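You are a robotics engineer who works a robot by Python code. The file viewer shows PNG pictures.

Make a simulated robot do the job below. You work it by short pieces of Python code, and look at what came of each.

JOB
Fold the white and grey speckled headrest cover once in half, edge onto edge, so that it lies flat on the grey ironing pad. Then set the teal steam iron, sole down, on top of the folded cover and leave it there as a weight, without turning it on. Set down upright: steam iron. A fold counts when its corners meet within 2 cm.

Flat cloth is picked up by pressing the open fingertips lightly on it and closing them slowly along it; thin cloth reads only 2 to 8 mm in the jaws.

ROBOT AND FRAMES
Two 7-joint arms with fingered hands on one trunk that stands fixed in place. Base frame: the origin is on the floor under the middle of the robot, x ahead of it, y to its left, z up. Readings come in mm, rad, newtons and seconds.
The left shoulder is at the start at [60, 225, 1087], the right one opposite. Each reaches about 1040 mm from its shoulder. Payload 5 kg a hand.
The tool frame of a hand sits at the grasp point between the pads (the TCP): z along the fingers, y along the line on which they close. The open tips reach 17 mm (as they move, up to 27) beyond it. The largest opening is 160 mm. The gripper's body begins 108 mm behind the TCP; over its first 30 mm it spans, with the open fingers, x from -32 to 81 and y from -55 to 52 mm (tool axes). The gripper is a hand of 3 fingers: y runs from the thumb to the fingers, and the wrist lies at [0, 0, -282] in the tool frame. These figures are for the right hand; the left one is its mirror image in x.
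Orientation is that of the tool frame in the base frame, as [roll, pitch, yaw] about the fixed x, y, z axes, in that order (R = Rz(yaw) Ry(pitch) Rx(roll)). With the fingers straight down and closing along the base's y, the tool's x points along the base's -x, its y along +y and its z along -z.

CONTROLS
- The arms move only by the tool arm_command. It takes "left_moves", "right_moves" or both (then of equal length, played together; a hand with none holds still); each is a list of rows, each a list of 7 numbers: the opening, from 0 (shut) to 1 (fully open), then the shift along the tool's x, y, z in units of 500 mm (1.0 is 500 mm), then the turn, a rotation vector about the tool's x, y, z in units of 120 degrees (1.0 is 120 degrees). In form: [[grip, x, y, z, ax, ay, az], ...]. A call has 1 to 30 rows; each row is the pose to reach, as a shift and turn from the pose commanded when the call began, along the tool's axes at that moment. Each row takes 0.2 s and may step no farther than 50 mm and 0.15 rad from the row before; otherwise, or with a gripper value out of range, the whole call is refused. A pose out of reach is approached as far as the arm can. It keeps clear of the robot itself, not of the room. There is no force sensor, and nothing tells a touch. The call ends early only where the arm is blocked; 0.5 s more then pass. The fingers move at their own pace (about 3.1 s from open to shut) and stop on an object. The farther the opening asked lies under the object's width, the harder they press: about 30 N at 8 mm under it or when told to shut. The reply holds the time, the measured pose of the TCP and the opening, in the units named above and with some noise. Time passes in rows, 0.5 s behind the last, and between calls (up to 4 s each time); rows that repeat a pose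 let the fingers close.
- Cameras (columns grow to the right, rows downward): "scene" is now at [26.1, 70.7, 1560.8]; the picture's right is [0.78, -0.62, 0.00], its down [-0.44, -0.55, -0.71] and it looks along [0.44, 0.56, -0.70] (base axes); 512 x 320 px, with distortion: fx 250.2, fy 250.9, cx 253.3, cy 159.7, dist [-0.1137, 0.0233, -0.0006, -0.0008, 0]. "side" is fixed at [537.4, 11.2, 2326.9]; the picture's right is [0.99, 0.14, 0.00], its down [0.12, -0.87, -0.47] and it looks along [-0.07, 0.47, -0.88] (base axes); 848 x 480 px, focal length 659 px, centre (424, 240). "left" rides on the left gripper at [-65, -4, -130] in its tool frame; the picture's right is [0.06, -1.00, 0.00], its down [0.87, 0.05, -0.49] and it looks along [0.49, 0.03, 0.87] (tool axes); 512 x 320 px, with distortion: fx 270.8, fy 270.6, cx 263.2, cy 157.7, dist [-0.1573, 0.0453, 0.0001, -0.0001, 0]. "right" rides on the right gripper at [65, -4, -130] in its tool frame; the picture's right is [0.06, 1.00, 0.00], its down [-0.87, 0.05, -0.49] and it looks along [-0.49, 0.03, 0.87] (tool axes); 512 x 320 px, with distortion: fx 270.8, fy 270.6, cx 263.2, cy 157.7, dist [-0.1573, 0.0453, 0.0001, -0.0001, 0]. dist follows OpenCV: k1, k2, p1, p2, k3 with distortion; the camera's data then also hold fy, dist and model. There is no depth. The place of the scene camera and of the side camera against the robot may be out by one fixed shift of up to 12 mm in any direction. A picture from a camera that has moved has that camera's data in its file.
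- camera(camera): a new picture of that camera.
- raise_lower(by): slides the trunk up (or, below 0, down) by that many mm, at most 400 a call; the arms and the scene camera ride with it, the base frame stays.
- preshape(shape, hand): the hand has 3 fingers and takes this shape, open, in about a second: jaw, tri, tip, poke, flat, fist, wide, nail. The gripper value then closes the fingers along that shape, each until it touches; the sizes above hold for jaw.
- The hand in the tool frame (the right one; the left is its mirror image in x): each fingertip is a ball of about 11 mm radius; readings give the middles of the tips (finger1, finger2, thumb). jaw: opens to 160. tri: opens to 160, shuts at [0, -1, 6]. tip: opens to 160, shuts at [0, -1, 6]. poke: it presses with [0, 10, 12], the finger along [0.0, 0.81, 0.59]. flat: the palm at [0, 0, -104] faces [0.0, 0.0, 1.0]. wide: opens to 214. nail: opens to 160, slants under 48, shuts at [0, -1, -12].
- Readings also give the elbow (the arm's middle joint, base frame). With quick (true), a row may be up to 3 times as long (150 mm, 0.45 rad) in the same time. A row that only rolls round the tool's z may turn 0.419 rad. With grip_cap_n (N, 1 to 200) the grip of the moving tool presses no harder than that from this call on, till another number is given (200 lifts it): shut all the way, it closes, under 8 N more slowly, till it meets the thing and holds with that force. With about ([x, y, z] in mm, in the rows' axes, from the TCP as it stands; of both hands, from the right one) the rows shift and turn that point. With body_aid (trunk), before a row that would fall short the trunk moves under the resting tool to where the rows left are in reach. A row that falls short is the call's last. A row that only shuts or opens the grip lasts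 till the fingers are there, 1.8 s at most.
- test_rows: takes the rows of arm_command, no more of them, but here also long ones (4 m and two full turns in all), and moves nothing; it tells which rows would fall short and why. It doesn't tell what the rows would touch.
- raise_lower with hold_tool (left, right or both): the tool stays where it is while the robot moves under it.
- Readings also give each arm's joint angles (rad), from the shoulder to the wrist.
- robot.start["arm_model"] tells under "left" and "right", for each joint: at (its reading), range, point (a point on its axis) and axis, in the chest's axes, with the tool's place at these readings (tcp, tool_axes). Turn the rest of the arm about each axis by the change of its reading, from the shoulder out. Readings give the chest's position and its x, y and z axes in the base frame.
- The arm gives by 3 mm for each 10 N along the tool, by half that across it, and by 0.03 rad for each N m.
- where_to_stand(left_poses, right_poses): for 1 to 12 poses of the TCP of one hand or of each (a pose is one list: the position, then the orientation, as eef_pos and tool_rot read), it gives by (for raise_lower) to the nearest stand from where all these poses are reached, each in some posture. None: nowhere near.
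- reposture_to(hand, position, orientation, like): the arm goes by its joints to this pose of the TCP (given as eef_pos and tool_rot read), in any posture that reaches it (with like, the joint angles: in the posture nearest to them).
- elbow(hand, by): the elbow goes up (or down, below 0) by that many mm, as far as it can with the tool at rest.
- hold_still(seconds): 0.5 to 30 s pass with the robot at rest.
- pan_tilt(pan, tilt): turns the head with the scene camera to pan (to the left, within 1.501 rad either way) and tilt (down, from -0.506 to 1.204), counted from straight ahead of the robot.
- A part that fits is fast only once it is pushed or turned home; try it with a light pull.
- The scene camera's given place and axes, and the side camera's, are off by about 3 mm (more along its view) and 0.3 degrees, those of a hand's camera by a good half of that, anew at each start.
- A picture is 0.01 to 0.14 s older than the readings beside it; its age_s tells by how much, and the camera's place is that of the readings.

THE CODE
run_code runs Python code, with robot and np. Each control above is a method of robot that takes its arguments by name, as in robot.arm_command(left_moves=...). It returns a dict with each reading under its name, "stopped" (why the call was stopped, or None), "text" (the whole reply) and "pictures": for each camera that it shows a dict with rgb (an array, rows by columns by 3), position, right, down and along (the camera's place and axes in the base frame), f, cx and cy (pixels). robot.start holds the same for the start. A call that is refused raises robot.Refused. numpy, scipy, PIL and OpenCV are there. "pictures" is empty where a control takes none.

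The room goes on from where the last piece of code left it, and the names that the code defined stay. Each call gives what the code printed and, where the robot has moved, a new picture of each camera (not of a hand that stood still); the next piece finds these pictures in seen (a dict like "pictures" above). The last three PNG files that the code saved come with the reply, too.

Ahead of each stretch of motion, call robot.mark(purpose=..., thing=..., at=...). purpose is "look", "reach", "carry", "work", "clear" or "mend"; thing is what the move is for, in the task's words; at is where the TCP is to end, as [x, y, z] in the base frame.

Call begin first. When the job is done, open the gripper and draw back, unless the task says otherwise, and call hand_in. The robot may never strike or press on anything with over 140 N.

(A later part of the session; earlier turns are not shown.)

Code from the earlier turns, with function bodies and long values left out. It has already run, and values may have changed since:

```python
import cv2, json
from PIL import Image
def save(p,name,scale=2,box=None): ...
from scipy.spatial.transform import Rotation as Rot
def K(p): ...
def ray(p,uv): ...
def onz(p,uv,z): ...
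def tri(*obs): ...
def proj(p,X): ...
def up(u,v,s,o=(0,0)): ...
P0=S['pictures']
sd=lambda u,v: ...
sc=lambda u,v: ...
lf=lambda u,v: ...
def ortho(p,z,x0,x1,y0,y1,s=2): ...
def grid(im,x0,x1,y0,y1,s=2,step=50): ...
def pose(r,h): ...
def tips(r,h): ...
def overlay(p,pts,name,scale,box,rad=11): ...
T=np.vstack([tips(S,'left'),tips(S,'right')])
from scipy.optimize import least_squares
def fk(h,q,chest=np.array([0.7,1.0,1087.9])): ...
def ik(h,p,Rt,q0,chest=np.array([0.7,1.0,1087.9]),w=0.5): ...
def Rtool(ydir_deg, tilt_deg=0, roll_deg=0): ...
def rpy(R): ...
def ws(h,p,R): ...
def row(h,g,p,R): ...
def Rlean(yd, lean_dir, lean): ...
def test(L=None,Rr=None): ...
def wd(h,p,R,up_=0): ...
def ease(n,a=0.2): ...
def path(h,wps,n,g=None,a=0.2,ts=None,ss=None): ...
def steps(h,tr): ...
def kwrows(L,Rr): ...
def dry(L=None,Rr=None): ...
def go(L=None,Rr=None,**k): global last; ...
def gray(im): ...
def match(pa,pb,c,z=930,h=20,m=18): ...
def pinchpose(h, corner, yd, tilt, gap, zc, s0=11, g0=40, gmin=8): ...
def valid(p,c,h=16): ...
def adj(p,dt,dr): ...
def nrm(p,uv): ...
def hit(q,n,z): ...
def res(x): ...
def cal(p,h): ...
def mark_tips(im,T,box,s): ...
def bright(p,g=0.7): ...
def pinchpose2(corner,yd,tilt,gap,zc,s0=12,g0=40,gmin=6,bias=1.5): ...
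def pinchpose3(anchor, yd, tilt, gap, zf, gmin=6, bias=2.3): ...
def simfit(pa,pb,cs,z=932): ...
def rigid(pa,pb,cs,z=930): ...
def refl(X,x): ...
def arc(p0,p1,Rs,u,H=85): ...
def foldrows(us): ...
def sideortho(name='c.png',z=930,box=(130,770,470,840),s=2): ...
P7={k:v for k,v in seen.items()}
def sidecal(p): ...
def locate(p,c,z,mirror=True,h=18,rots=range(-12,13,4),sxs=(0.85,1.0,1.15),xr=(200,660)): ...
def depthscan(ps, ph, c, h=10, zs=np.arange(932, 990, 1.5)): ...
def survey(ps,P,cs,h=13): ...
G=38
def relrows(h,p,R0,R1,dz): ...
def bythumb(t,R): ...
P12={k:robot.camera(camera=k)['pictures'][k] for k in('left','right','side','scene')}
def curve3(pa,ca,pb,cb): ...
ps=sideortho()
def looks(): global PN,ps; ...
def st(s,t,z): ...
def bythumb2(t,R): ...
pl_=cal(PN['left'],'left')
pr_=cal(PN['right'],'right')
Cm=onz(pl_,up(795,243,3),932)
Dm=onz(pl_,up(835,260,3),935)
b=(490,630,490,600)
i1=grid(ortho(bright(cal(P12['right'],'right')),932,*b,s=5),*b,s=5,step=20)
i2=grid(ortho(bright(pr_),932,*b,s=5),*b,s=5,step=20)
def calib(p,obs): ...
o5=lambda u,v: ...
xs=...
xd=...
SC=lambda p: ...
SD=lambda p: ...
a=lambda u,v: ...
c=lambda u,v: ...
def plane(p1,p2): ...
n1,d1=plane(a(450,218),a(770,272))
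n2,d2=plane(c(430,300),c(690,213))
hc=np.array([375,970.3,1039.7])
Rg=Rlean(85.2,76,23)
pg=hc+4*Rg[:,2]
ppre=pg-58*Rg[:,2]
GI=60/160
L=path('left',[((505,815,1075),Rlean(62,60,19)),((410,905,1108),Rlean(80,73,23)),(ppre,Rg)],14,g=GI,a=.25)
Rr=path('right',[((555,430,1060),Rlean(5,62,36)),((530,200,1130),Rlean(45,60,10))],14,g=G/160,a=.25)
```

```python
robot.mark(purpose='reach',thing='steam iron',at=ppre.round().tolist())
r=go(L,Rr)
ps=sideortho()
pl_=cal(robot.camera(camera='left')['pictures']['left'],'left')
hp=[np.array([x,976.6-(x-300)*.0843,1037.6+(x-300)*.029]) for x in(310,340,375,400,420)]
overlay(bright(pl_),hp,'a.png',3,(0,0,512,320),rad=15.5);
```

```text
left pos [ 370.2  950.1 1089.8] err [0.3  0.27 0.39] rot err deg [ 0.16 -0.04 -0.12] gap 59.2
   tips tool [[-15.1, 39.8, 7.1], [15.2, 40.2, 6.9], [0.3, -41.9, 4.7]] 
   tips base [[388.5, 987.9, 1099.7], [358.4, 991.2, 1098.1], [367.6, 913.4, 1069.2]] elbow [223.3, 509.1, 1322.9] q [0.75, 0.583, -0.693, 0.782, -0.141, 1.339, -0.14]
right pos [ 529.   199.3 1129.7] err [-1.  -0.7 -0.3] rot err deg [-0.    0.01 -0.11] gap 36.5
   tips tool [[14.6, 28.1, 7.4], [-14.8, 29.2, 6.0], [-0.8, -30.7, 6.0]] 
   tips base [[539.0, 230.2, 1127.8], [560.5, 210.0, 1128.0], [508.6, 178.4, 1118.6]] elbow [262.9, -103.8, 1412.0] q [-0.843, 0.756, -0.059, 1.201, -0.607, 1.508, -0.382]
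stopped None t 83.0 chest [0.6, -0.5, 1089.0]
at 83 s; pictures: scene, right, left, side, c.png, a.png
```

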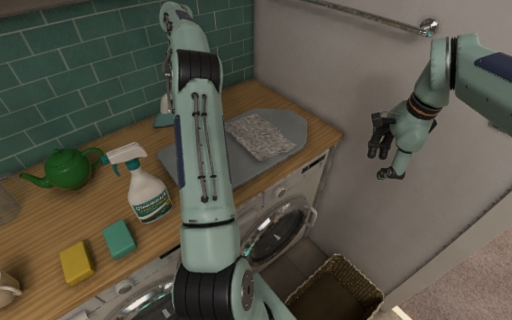

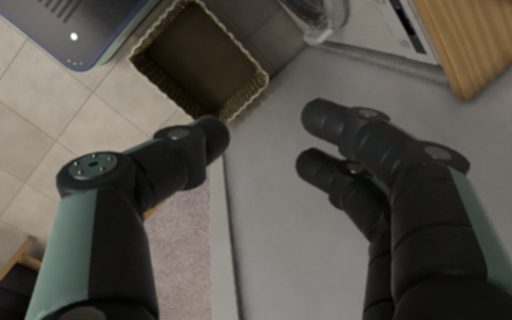

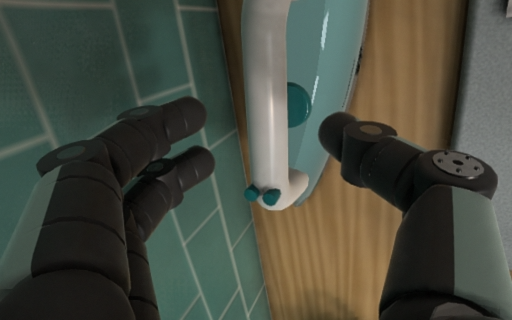

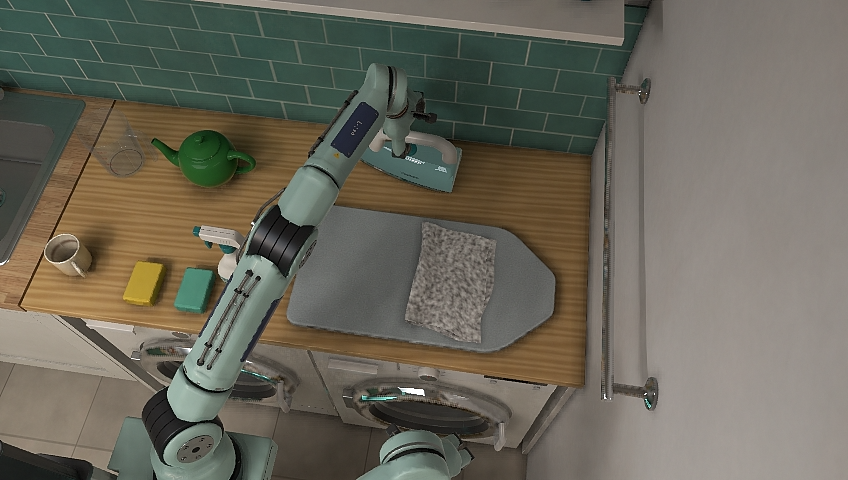

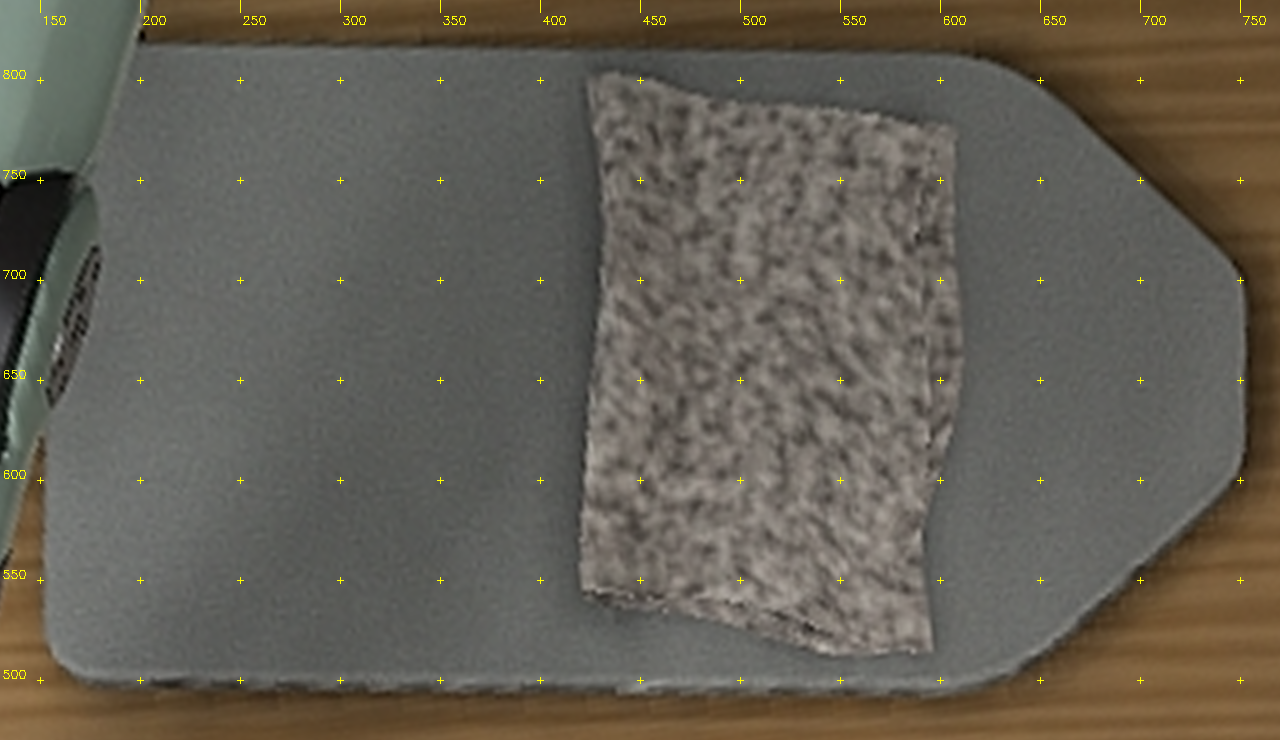

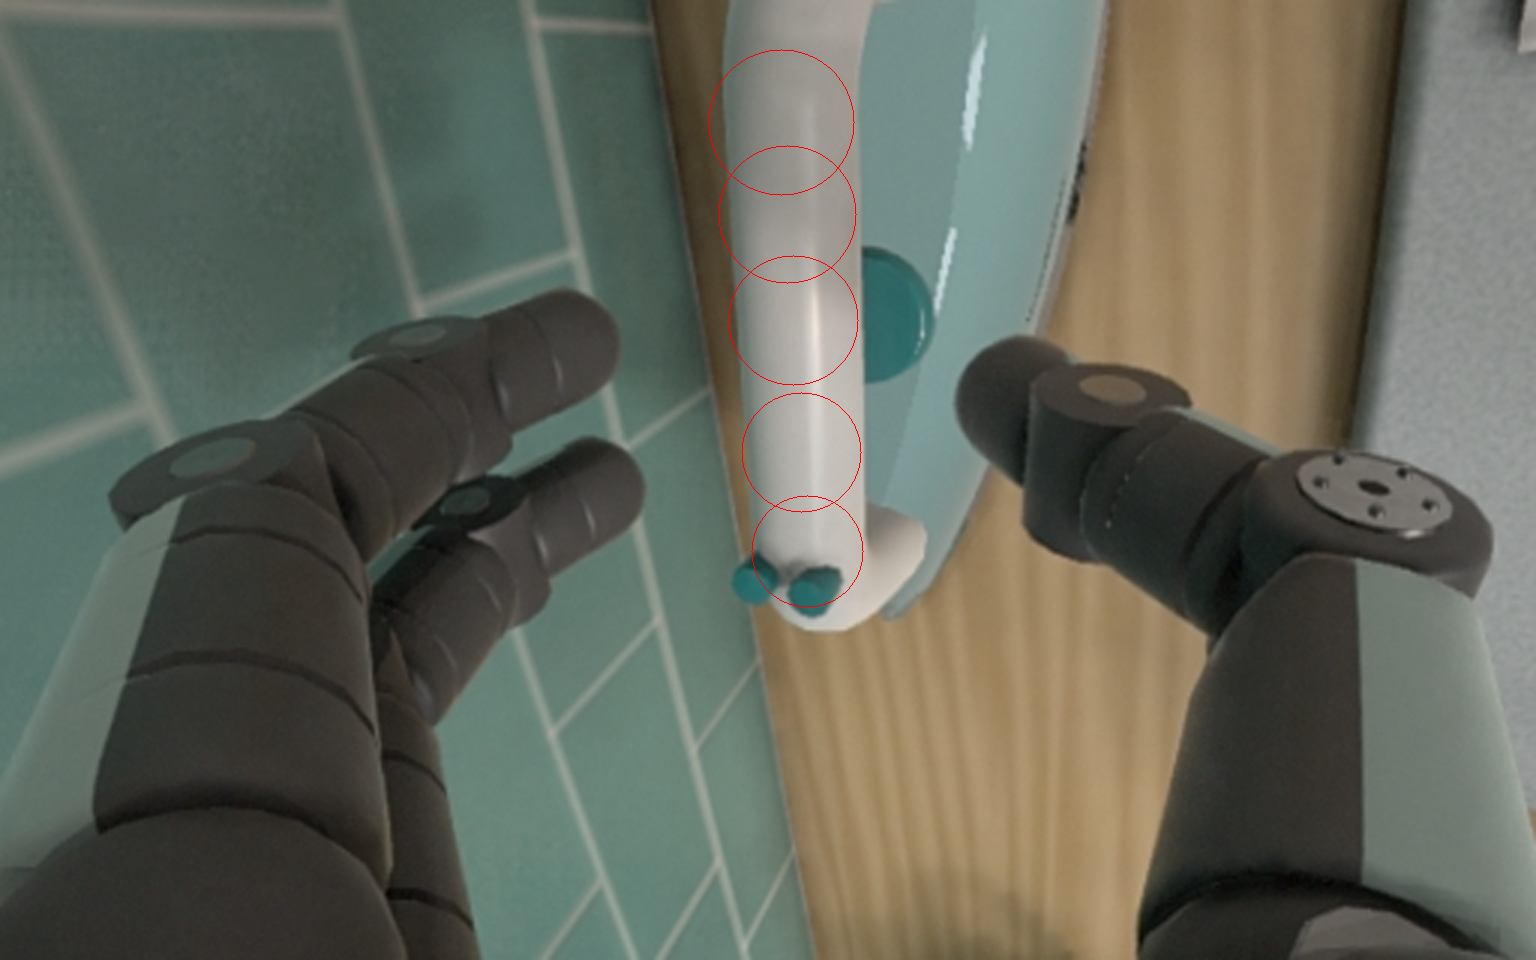

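```python
print('btn near',tri(a(363,176),(pl_,up(812,592,3))),'far',tri(a(378,130),(pl_,up(753,583,3))),'dial',tri(a(575,345),c(545,402),(pl_,up(866,318,3))))
n3,d3=plane((pl_,up(795,150,3)),(pl_,up(806,480,3)))
for x in(340,375,410): print(np.linalg.lstsq(np.array([n1,n2,n3*2,[1,0,0]]),np.array([d1,d2,d3*2,x]),rcond=None)[0])
hc=np.linalg.lstsq(np.array([n1,n2,n3*2,[1,0,0]]),np.array([d1,d2,d3*2,375]),rcond=None)[0]
pg=hc+4*Rg[:,2]
L=path('left',[(pg,Rg)],6,g=GI,a=.3)
robot.mark(purpose='reach',thing='steam iron',at=pg.round().tolist())
r=go(L,None)
pl_=cal(robot.camera(camera='left')['pictures']['left'],'left')
hp=[hc+np.array([1,-.0843,.01])*d for d in(-60,-30,0,30)]
overlay(bright(pl_),hp,'a.png',3,(0,0,512,320),rad=15);
```

```text
btn near (array([ 309.9,  967.6, 1058.6]), [1.6, 1.6]) far (array([ 310.9,  983.6, 1058.7]), [1.2, 1.2]) dial (array([364.6, 967.1, 997.1]), [0.6, 0.1, 0.4])
[ 339.99  971.92 1039.67]
[ 374.98  967.78 1041.55]
[ 409.98  963.63 1043.42]
left pos [ 379.8  969.5 1037.6] err [ 4.44  0.21 -0.26] rot err deg [ 0.12  0.13 -0.12] gap 59.2
   tips tool [[-15.1, 39.8, 7.1], [15.2, 40.2, 6.9], [0.3, -41.9, 4.7]] 
   tips base [[398.2, 1007.3, 1047.4], [368.1, 1010.6, 1045.9], [377.1, 932.8, 1017.0]] elbow [235.9, 527.5, 1292.9] q [0.812, 0.674, -0.66, 0.74, -0.087, 1.276, -0.122]
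stopped None t 84.6 chest [0.8, -0.4, 1089.0]
at 85 s; pictures: scene, left, side, a.png
```

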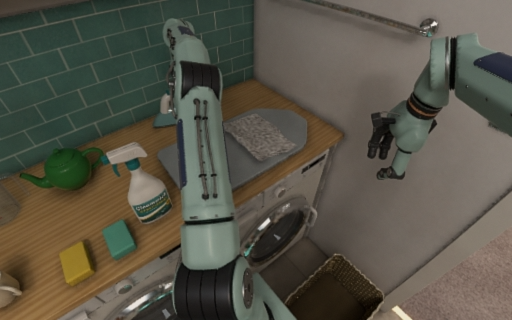

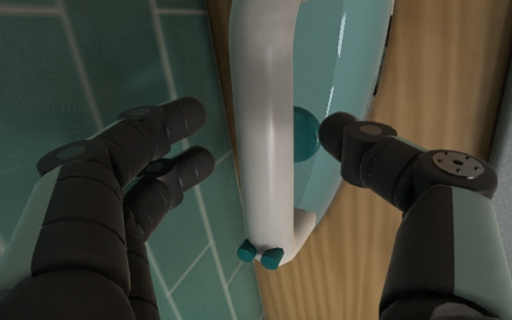

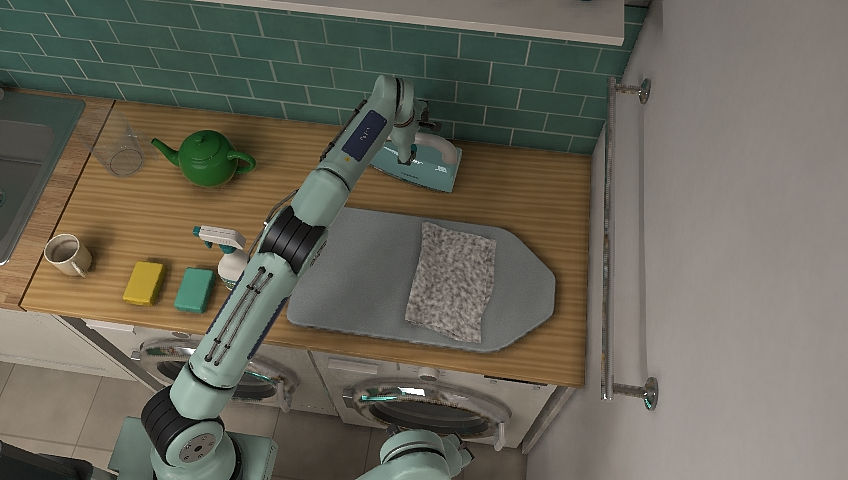

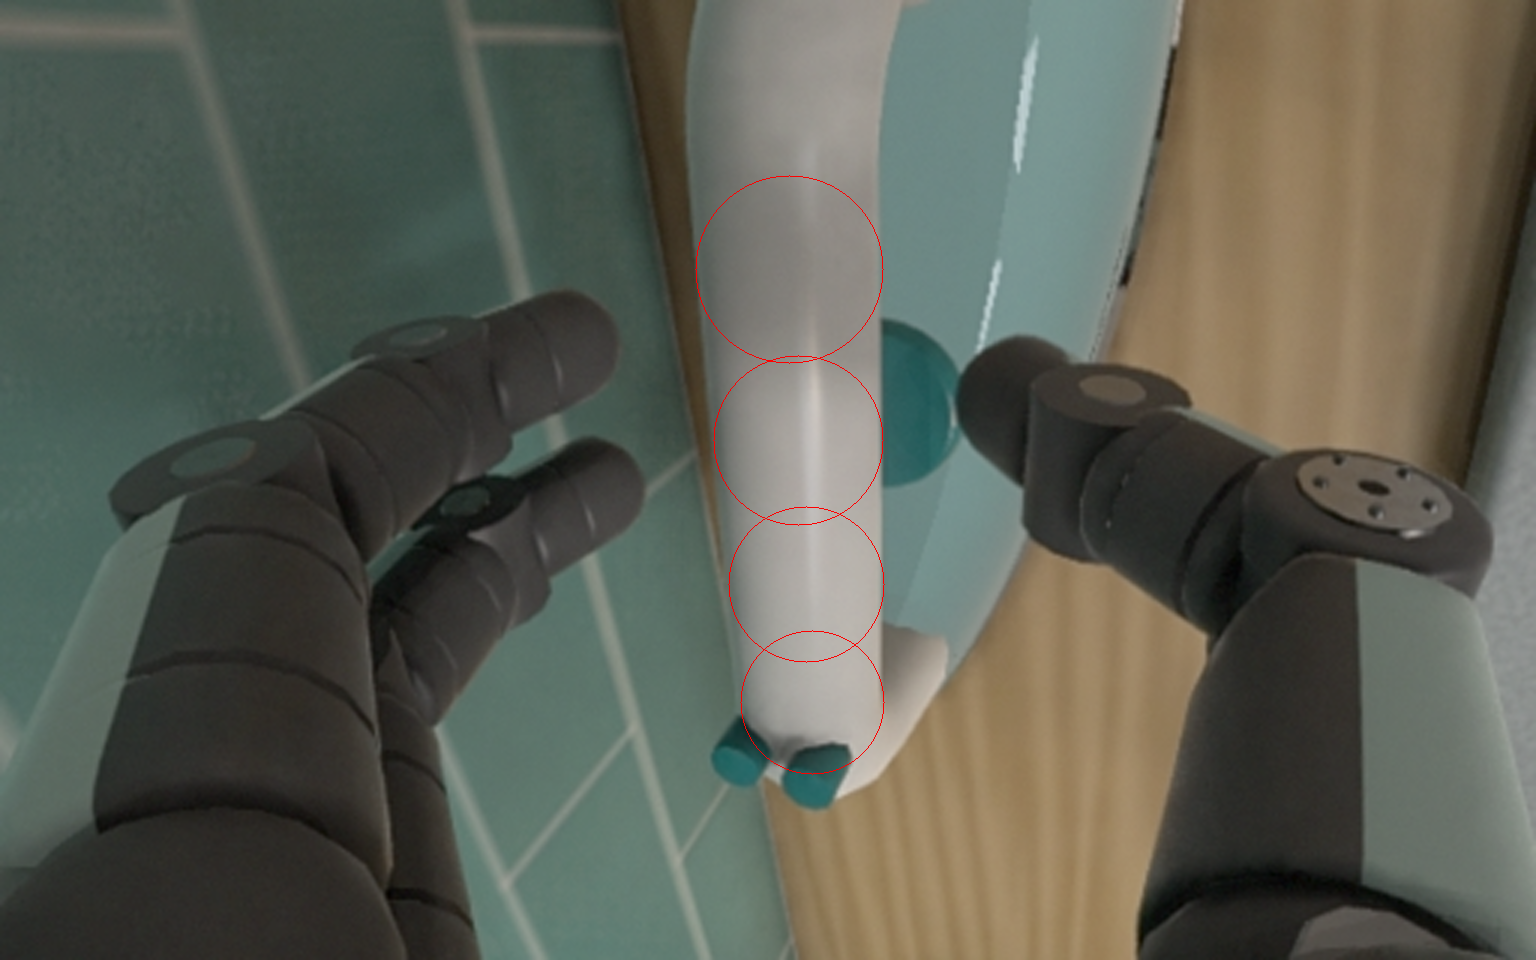

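```python
pg2=pg+np.array([-4.5,.3,0])
L=[(GI,pg2,Rg),(0,pg2,Rg),(0,pg2,Rg)]
robot.mark(purpose='reach',thing='steam iron',at=pg2.round().tolist())
r=go(L,None)
Pg=robot.camera(camera='left')['pictures']['left'];rg=r
save(bright(Pg),'a.png',3)
```

```text
left pos [ 374.   969.8 1038. ] err [3.14 0.21 0.14] rot err deg [ 0.06  0.14 -0.24] gap 24.3
   tips tool [[-14.9, 20.3, 6.0], [15.0, 20.7, 6.3], [0.0, -24.0, 4.1]] 
   tips base [[390.8, 989.3, 1041.2], [361.1, 992.7, 1039.3], [372.7, 949.3, 1025.0]] elbow [230.0, 525.5, 1293.7] q [0.808, 0.66, -0.66, 0.768, -0.086, 1.258, -0.126]
stopped None t 87.2 chest [0.5, 1.1, 1088.3]
at 87 s; pictures: scene, left, side, a.png
```

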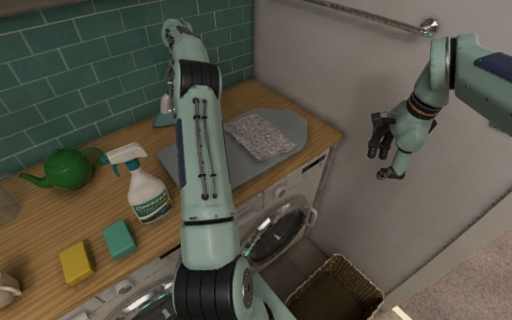

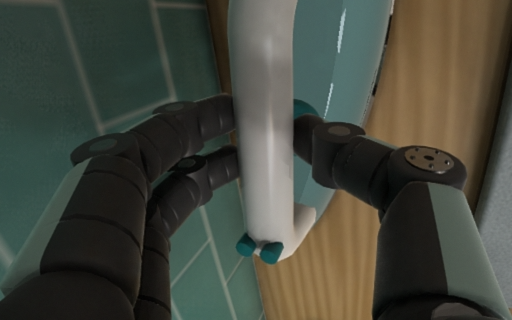

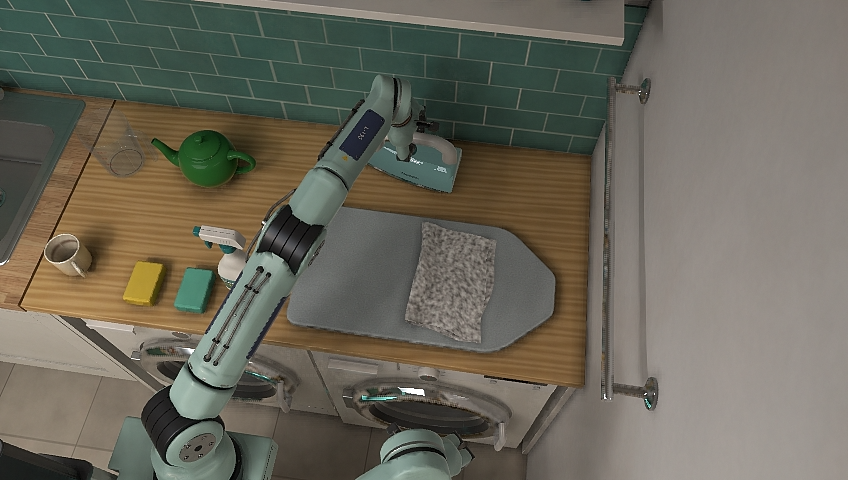

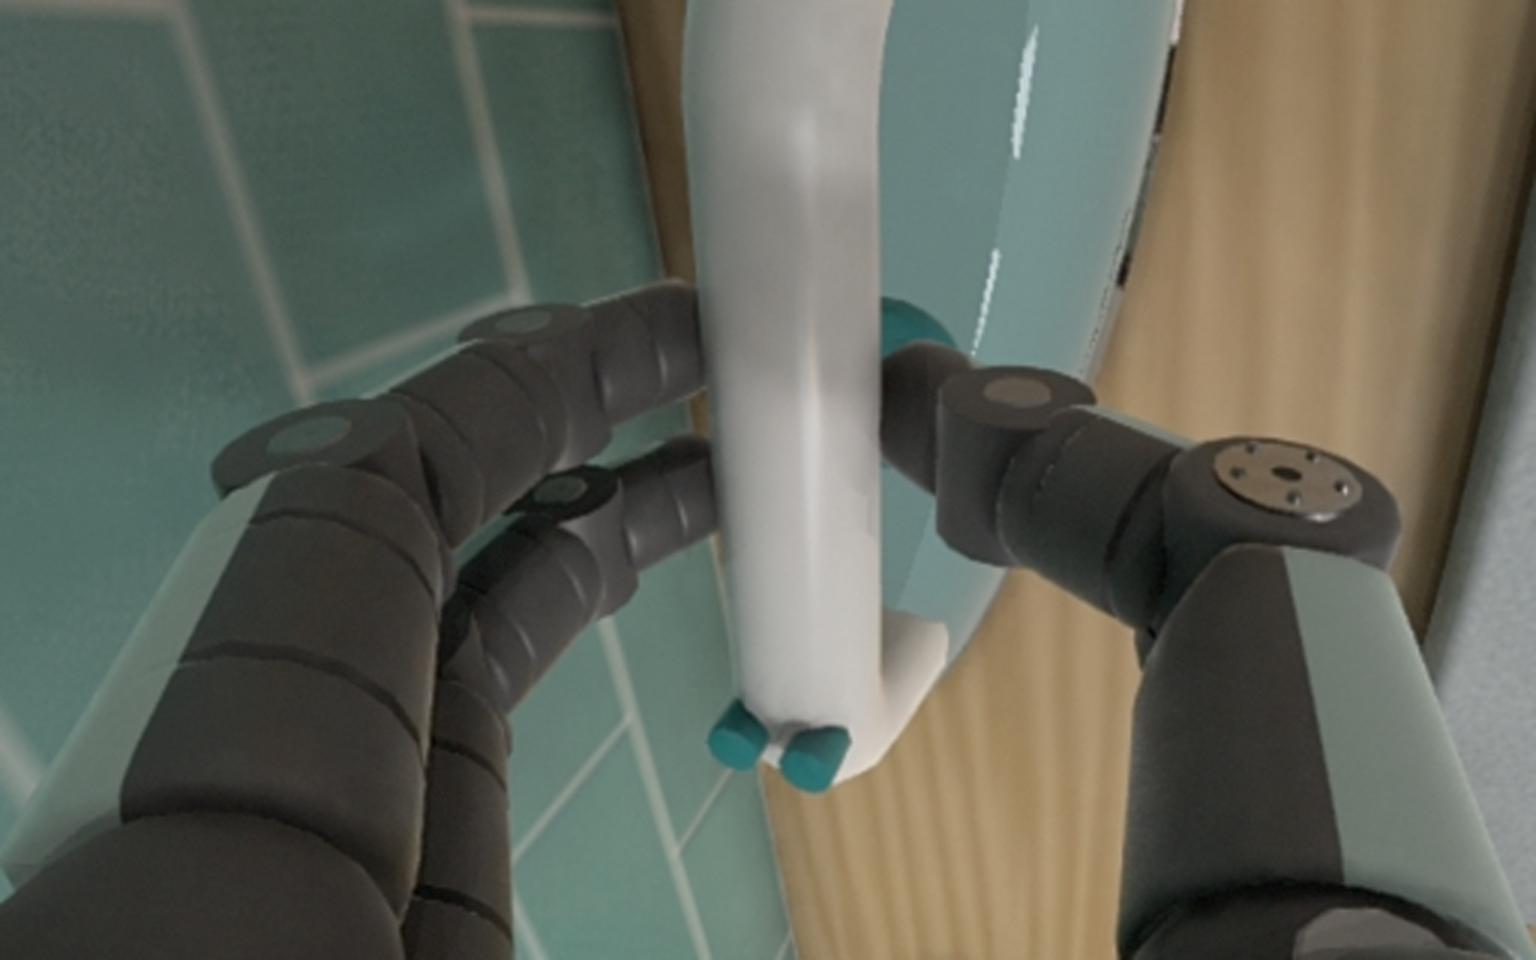

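```python
L=path('left',[(pg2+[0,-6,32],Rg)],6,g=0,a=.35)
robot.mark(purpose='carry',thing='steam iron',at=L[-1][1].round().tolist())
r=go(L,None)
Pl=robot.camera(camera='left')['pictures']['left']
im=np.hstack([bright(Pg)['rgb'][:,180:360],bright(Pl)['rgb'][:,180:360]])
Image.fromarray(cv2.resize(im,None,fx=3,fy=3,interpolation=cv2.INTER_CUBIC)).save('a.png')
```

```text
left pos [ 374.6  964.6 1071.3] err [3.74 1.01 1.44] rot err deg [-0.01 -0.03 -0.13] gap 23.7
   tips tool [[-14.9, 20.3, 6.0], [15.3, 20.1, 6.0], [0.0, -24.0, 4.1]] 
   tips base [[391.3, 984.1, 1074.5], [361.3, 986.9, 1072.6], [373.4, 944.1, 1058.3]] elbow [227.2, 524.3, 1307.2] q [0.798, 0.634, -0.672, 0.721, -0.122, 1.346, -0.145]
stopped None t 88.9 chest [0.7, 1.6, 1088.3]
at 89 s; pictures: scene, left, side, a.png
```

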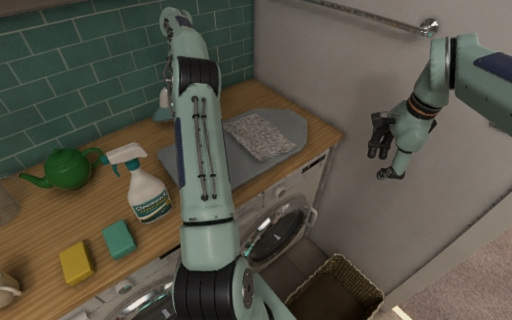

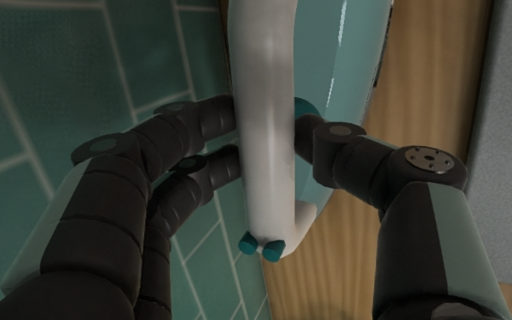

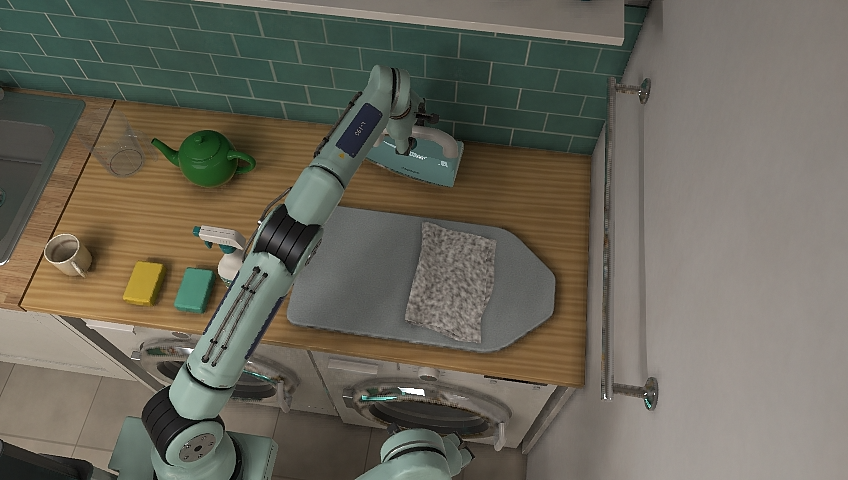

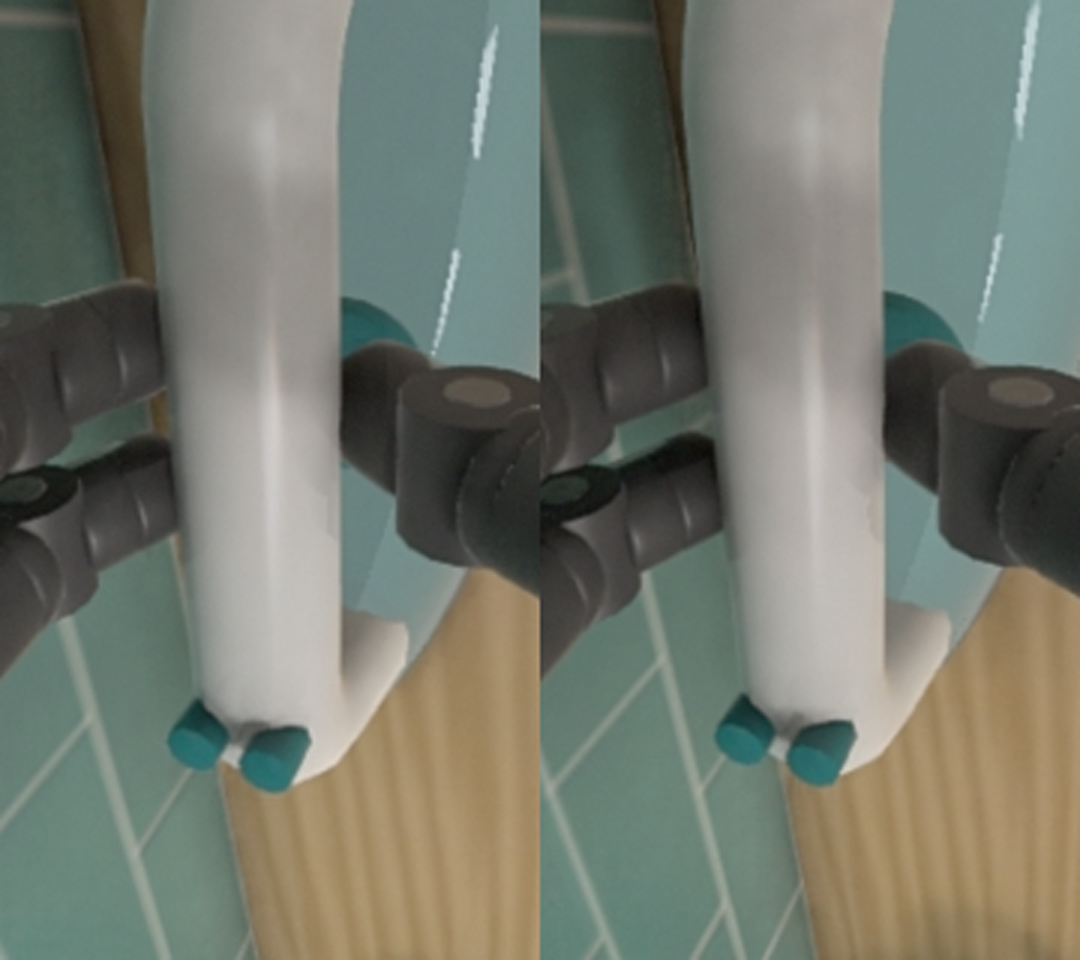

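```python
Rz=lambda d:Rot.from_euler('z',d,degrees=True).as_matrix()
Rf=Rz(91.3)@Rg
pf=np.array([523-2.5,675,1053.5])
for dz in(0,15,30,45): print(dz,wd('left',pf+[0,0,dz],Rf),(pf+[0,0,dz]-282*Rf[:,2]).round())
L=path('left',[((400,880,1094),Rz(18)@Rg),((470,745,1097),Rz(62)@Rg),(pf+[0,0,24],Rf)],24,g=0,a=.2)
gp=np.array([374,969.8,1038.]);outl=np.array([[212,982,920],[300,925,920],[400,905,920],[481,899,920],[492,1023,920],[400,1026,920],[300,1020,920]])
ol=(outl-gp)@Rg
for t in L:
    W=ol@t[2].T+t[1];print(t[1].round(),round(wd('left',*t[1:])),'ymax',W[:,1].max().round(),'xmin',W[:,0].min().round(),'sole z',W[:,2].min().round())
print(W.round());dry(L,None)
```

```text
0 743.8303298642693 [ 628.  651. 1313.]
15 748.5058654988586 [ 628.  651. 1328.]
30 753.4510612816223 [ 628.  651. 1343.]
45 758.6606440343473 [ 628.  651. 1358.]
[ 372.  961. 1071.] 731 ymax 1018.0 xmin 210.0 sole z 953.0
[ 374.  954. 1073.] 727 ymax 1011.0 xmin 212.0 sole z 955.0
[ 378.  942. 1077.] 721 ymax 1004.0 xmin 216.0 sole z 959.0
[ 384.  925. 1082.] 714 ymax 994.0 xmin 222.0 sole z 964.0
[ 391.  905. 1088.] 706 ymax 982.0 xmin 230.0 sole z 970.0
[ 399.  884. 1093.] 699 ymax 969.0 xmin 240.0 sole z 975.0
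[ 406.  864. 1097.] 695 ymax 958.0 xmin 251.0 sole z 979.0
[ 414.  846. 1101.] 693 ymax 947.0 xmin 263.0 sole z 983.0
[ 421.  830. 1103.] 692 ymax 937.0 xmin 277.0 sole z 985.0
[ 429.  815. 1104.] 693 ymax 927.0 xmin 291.0 sole z 986.0
[ 436.  800. 1104.] 695 ymax 918.0 xmin 306.0 sole z 986.0
[ 444.  787. 1103.] 699 ymax 908.0 xmin 322.0 sole z 985.0
[ 451.  774. 1102.] 703 ymax 899.0 xmin 338.0 sole z 984.0
[ 459.  762. 1100.] 708 ymax 889.0 xmin 356.0 sole z 982.0
[ 467.  750. 1098.] 713 ymax 879.0 xmin 375.0 sole z 980.0
[ 474.  739. 1096.] 719 ymax 868.0 xmin 394.0 sole z 978.0
[ 482.  727. 1093.] 725 ymax 856.0 xmin 409.0 sole z 975.0
[ 491.  716. 1090.] 731 ymax 844.0 xmin 422.0 sole z 972.0
[ 499.  704. 1086.] 737 ymax 830.0 xmin 435.0 sole z 968.0
[ 507.  694. 1083.] 742 ymax 817.0 xmin 448.0 sole z 965.0
[ 513.  686. 1081.] 746 ymax 806.0 xmin 458.0 sole z 963.0
[ 517.  680. 1079.] 749 ymax 798.0 xmin 461.0 sole z 961.0
[ 520.  676. 1078.] 751 ymax 793.0 xmin 463.0 sole z 960.0
[ 520.  675. 1078.] 751 ymax 792.0 xmin 464.0 sole z 960.0
[[512. 513. 960.]
 [567. 602. 960.]
 [585. 702. 960.]
 [589. 784. 960.]
 [465. 792. 960.]
 [464. 700. 960.]
 [472. 600. 960.]]
L steps (np.float64(23.0), 0.083)
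every row is in reach
left fingertips at the last pose, as now bent (base frame): [[503.0, 692.0, 1082.0], [501.0, 662.0, 1080.0], [543.0, 675.0, 1066.0]]
at 89 s; pictures: scene, side
```

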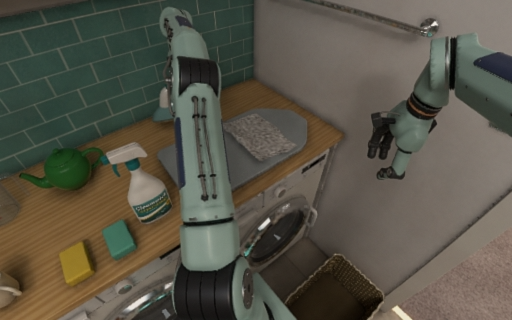

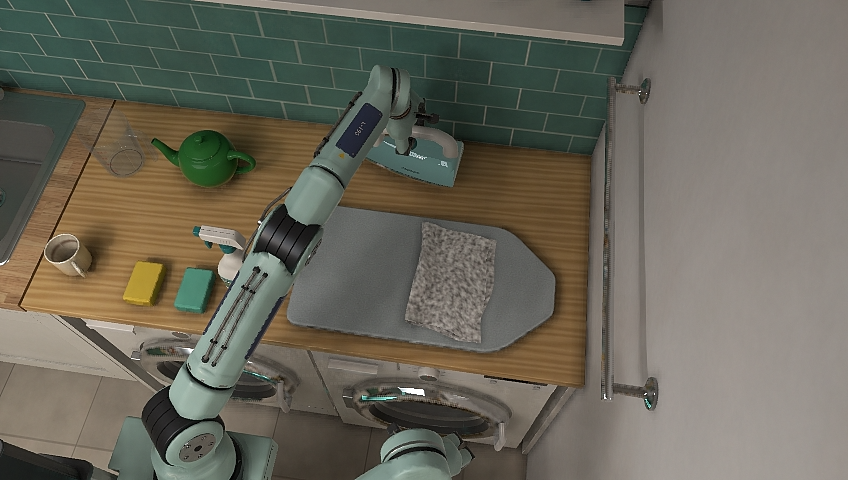

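```python
L=path('left',[((400,880,1094),Rz(18)@Rg),((470,745,1101),Rz(62)@Rg),(pf+[0,0,29],Rf)],24,g=0,a=.2)
robot.mark(purpose='carry',thing='steam iron',at=pf.round().tolist())
r=go(L,None)
ps=sideortho()
Pl2=robot.camera(camera='left')['pictures']['left']
im=np.hstack([bright(Pg)['rgb'][:,180:360],bright(Pl2)['rgb'][:,180:360]])
Image.fromarray(cv2.resize(im,None,fx=3,fy=3,interpolation=cv2.INTER_CUBIC)).save('a.png')
sc_=robot.camera(camera='scene')['pictures']['scene'];save(bright(sc_),'b.png',9,(200,70,330,180))
```

```text
left pos [ 525.6  676.1 1083.6] err [5.1 1.1 1.1] rot err deg [-0.31  0.13 -0.25] gap 23.8
   tips tool [[-14.9, 20.3, 6.0], [15.3, 20.1, 6.0], [0.0, -24.0, 4.1]] 
   tips base [[505.8, 692.4, 1086.8], [503.6, 662.4, 1085.0], [546.1, 675.2, 1070.5]] elbow [372.4, 426.3, 1245.7] q [0.297, 0.986, -1.335, 0.387, -0.576, 2.597, 1.094]
stopped None t 94.3 chest [0.2, 0.4, 1091.2]
at 94 s; pictures: scene, left, side, c.png, a.png, b.png
```

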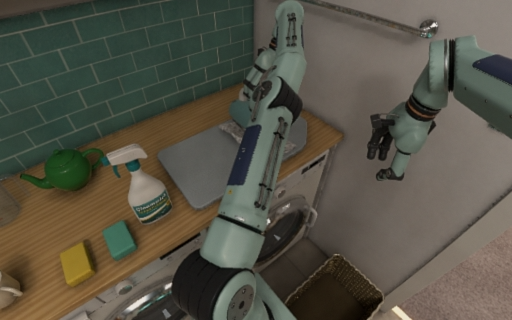

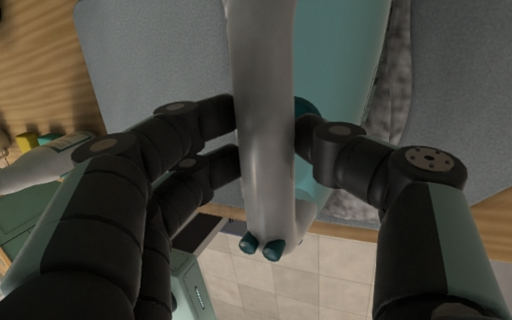

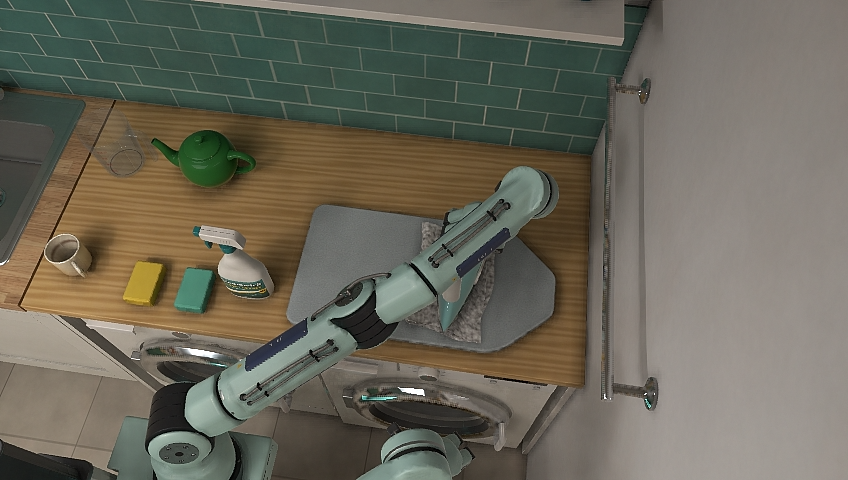

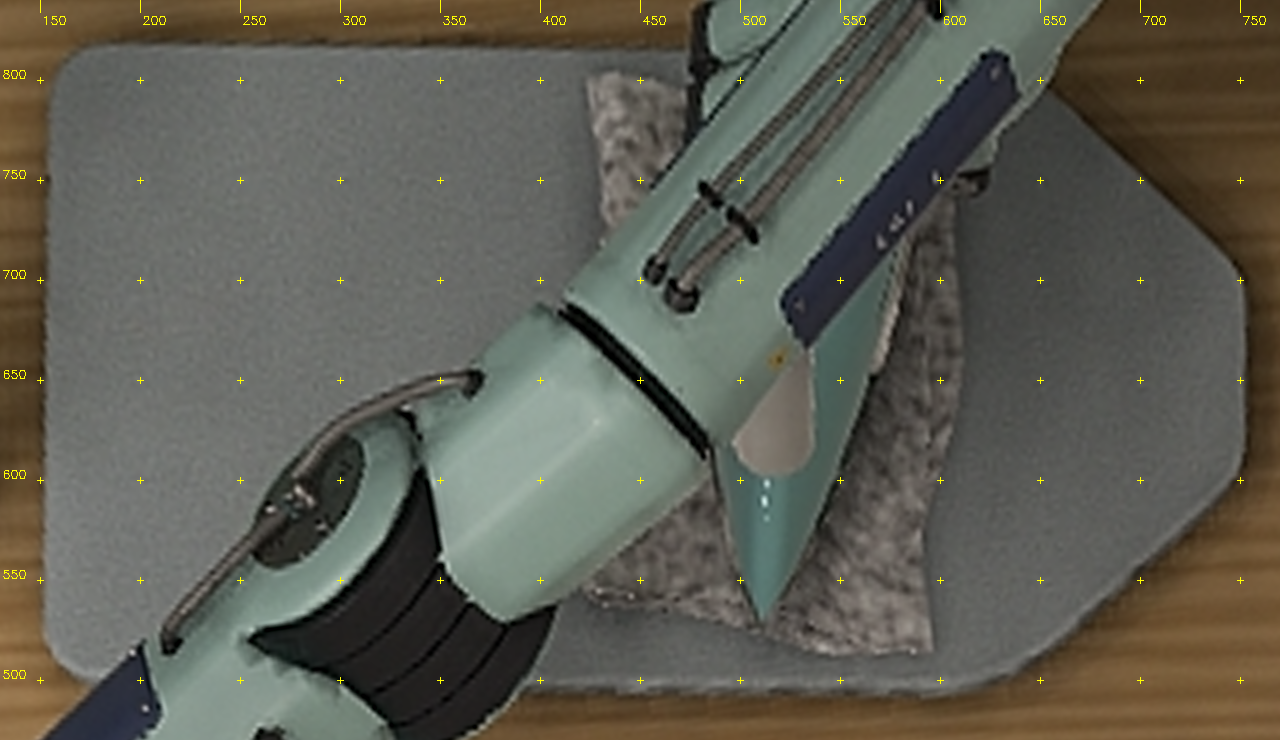

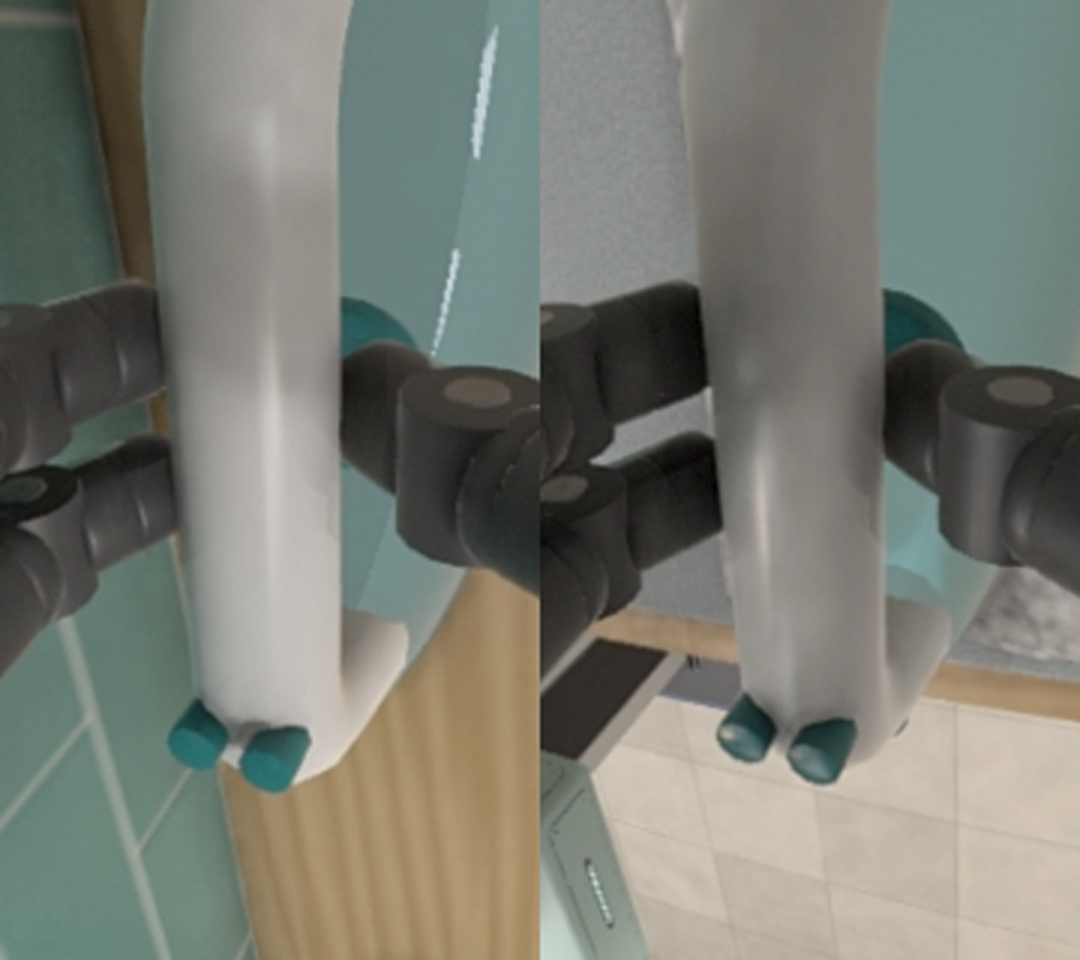

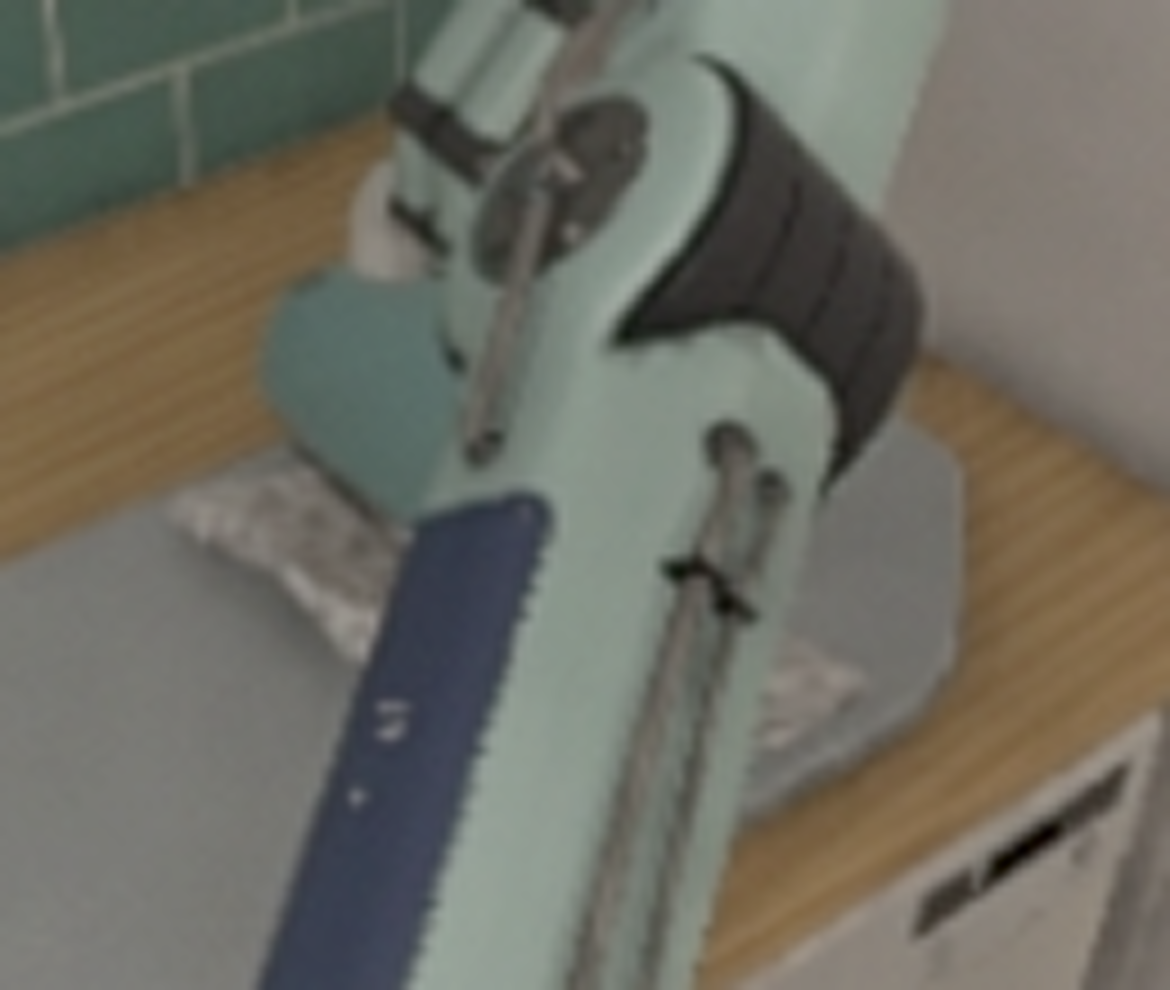

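```python
Rf2=Rot.from_euler('x',-1.4,degrees=True).as_matrix()@Rf
pf2=pf+np.array([-2.5,2,-1.5])
L=path('left',[(pf2+[0,0,14],Rf2)],4,g=0,a=.3)+[(0,pf2+[0,0,d],Rf2) for d in(10,6.5,3.5,1.5,0)]
robot.mark(purpose='carry',thing='steam iron',at=pf2.round().tolist())
r=go(L,None)
ps=sideortho()
Pl3=robot.camera(camera='left')['pictures']['left']
im=np.hstack([bright(Pg)['rgb'][:,180:440],bright(Pl3)['rgb'][:,180:440]])
Image.fromarray(cv2.resize(im,None,fx=3,fy=3,interpolation=cv2.INTER_CUBIC)).save('a.png')
sc_=robot.camera(camera='scene')['pictures']['scene'];save(bright(sc_),'b.png',9,(200,70,330,180))
```

```text
left pos [ 519.9  678.1 1059.7] err [1.9 1.1 7.7] rot err deg [ 0.23  0.07 -0.2 ] gap 24.4
   tips tool [[-14.9, 20.3, 6.0], [15.4, 21.0, 5.7], [0.0, -24.0, 4.1]] 
   tips base [[500.1, 694.5, 1062.6], [497.2, 664.3, 1061.9], [540.4, 677.1, 1046.7]] elbow [381.5, 412.8, 1245.5] q [0.255, 0.991, -1.326, 0.518, -0.456, 2.414, 1.21]
stopped None t 96.3 chest [-0.0, -1.3, 1090.9]
at 96 s; pictures: scene, left, side, c.png, a.png, b.png
```

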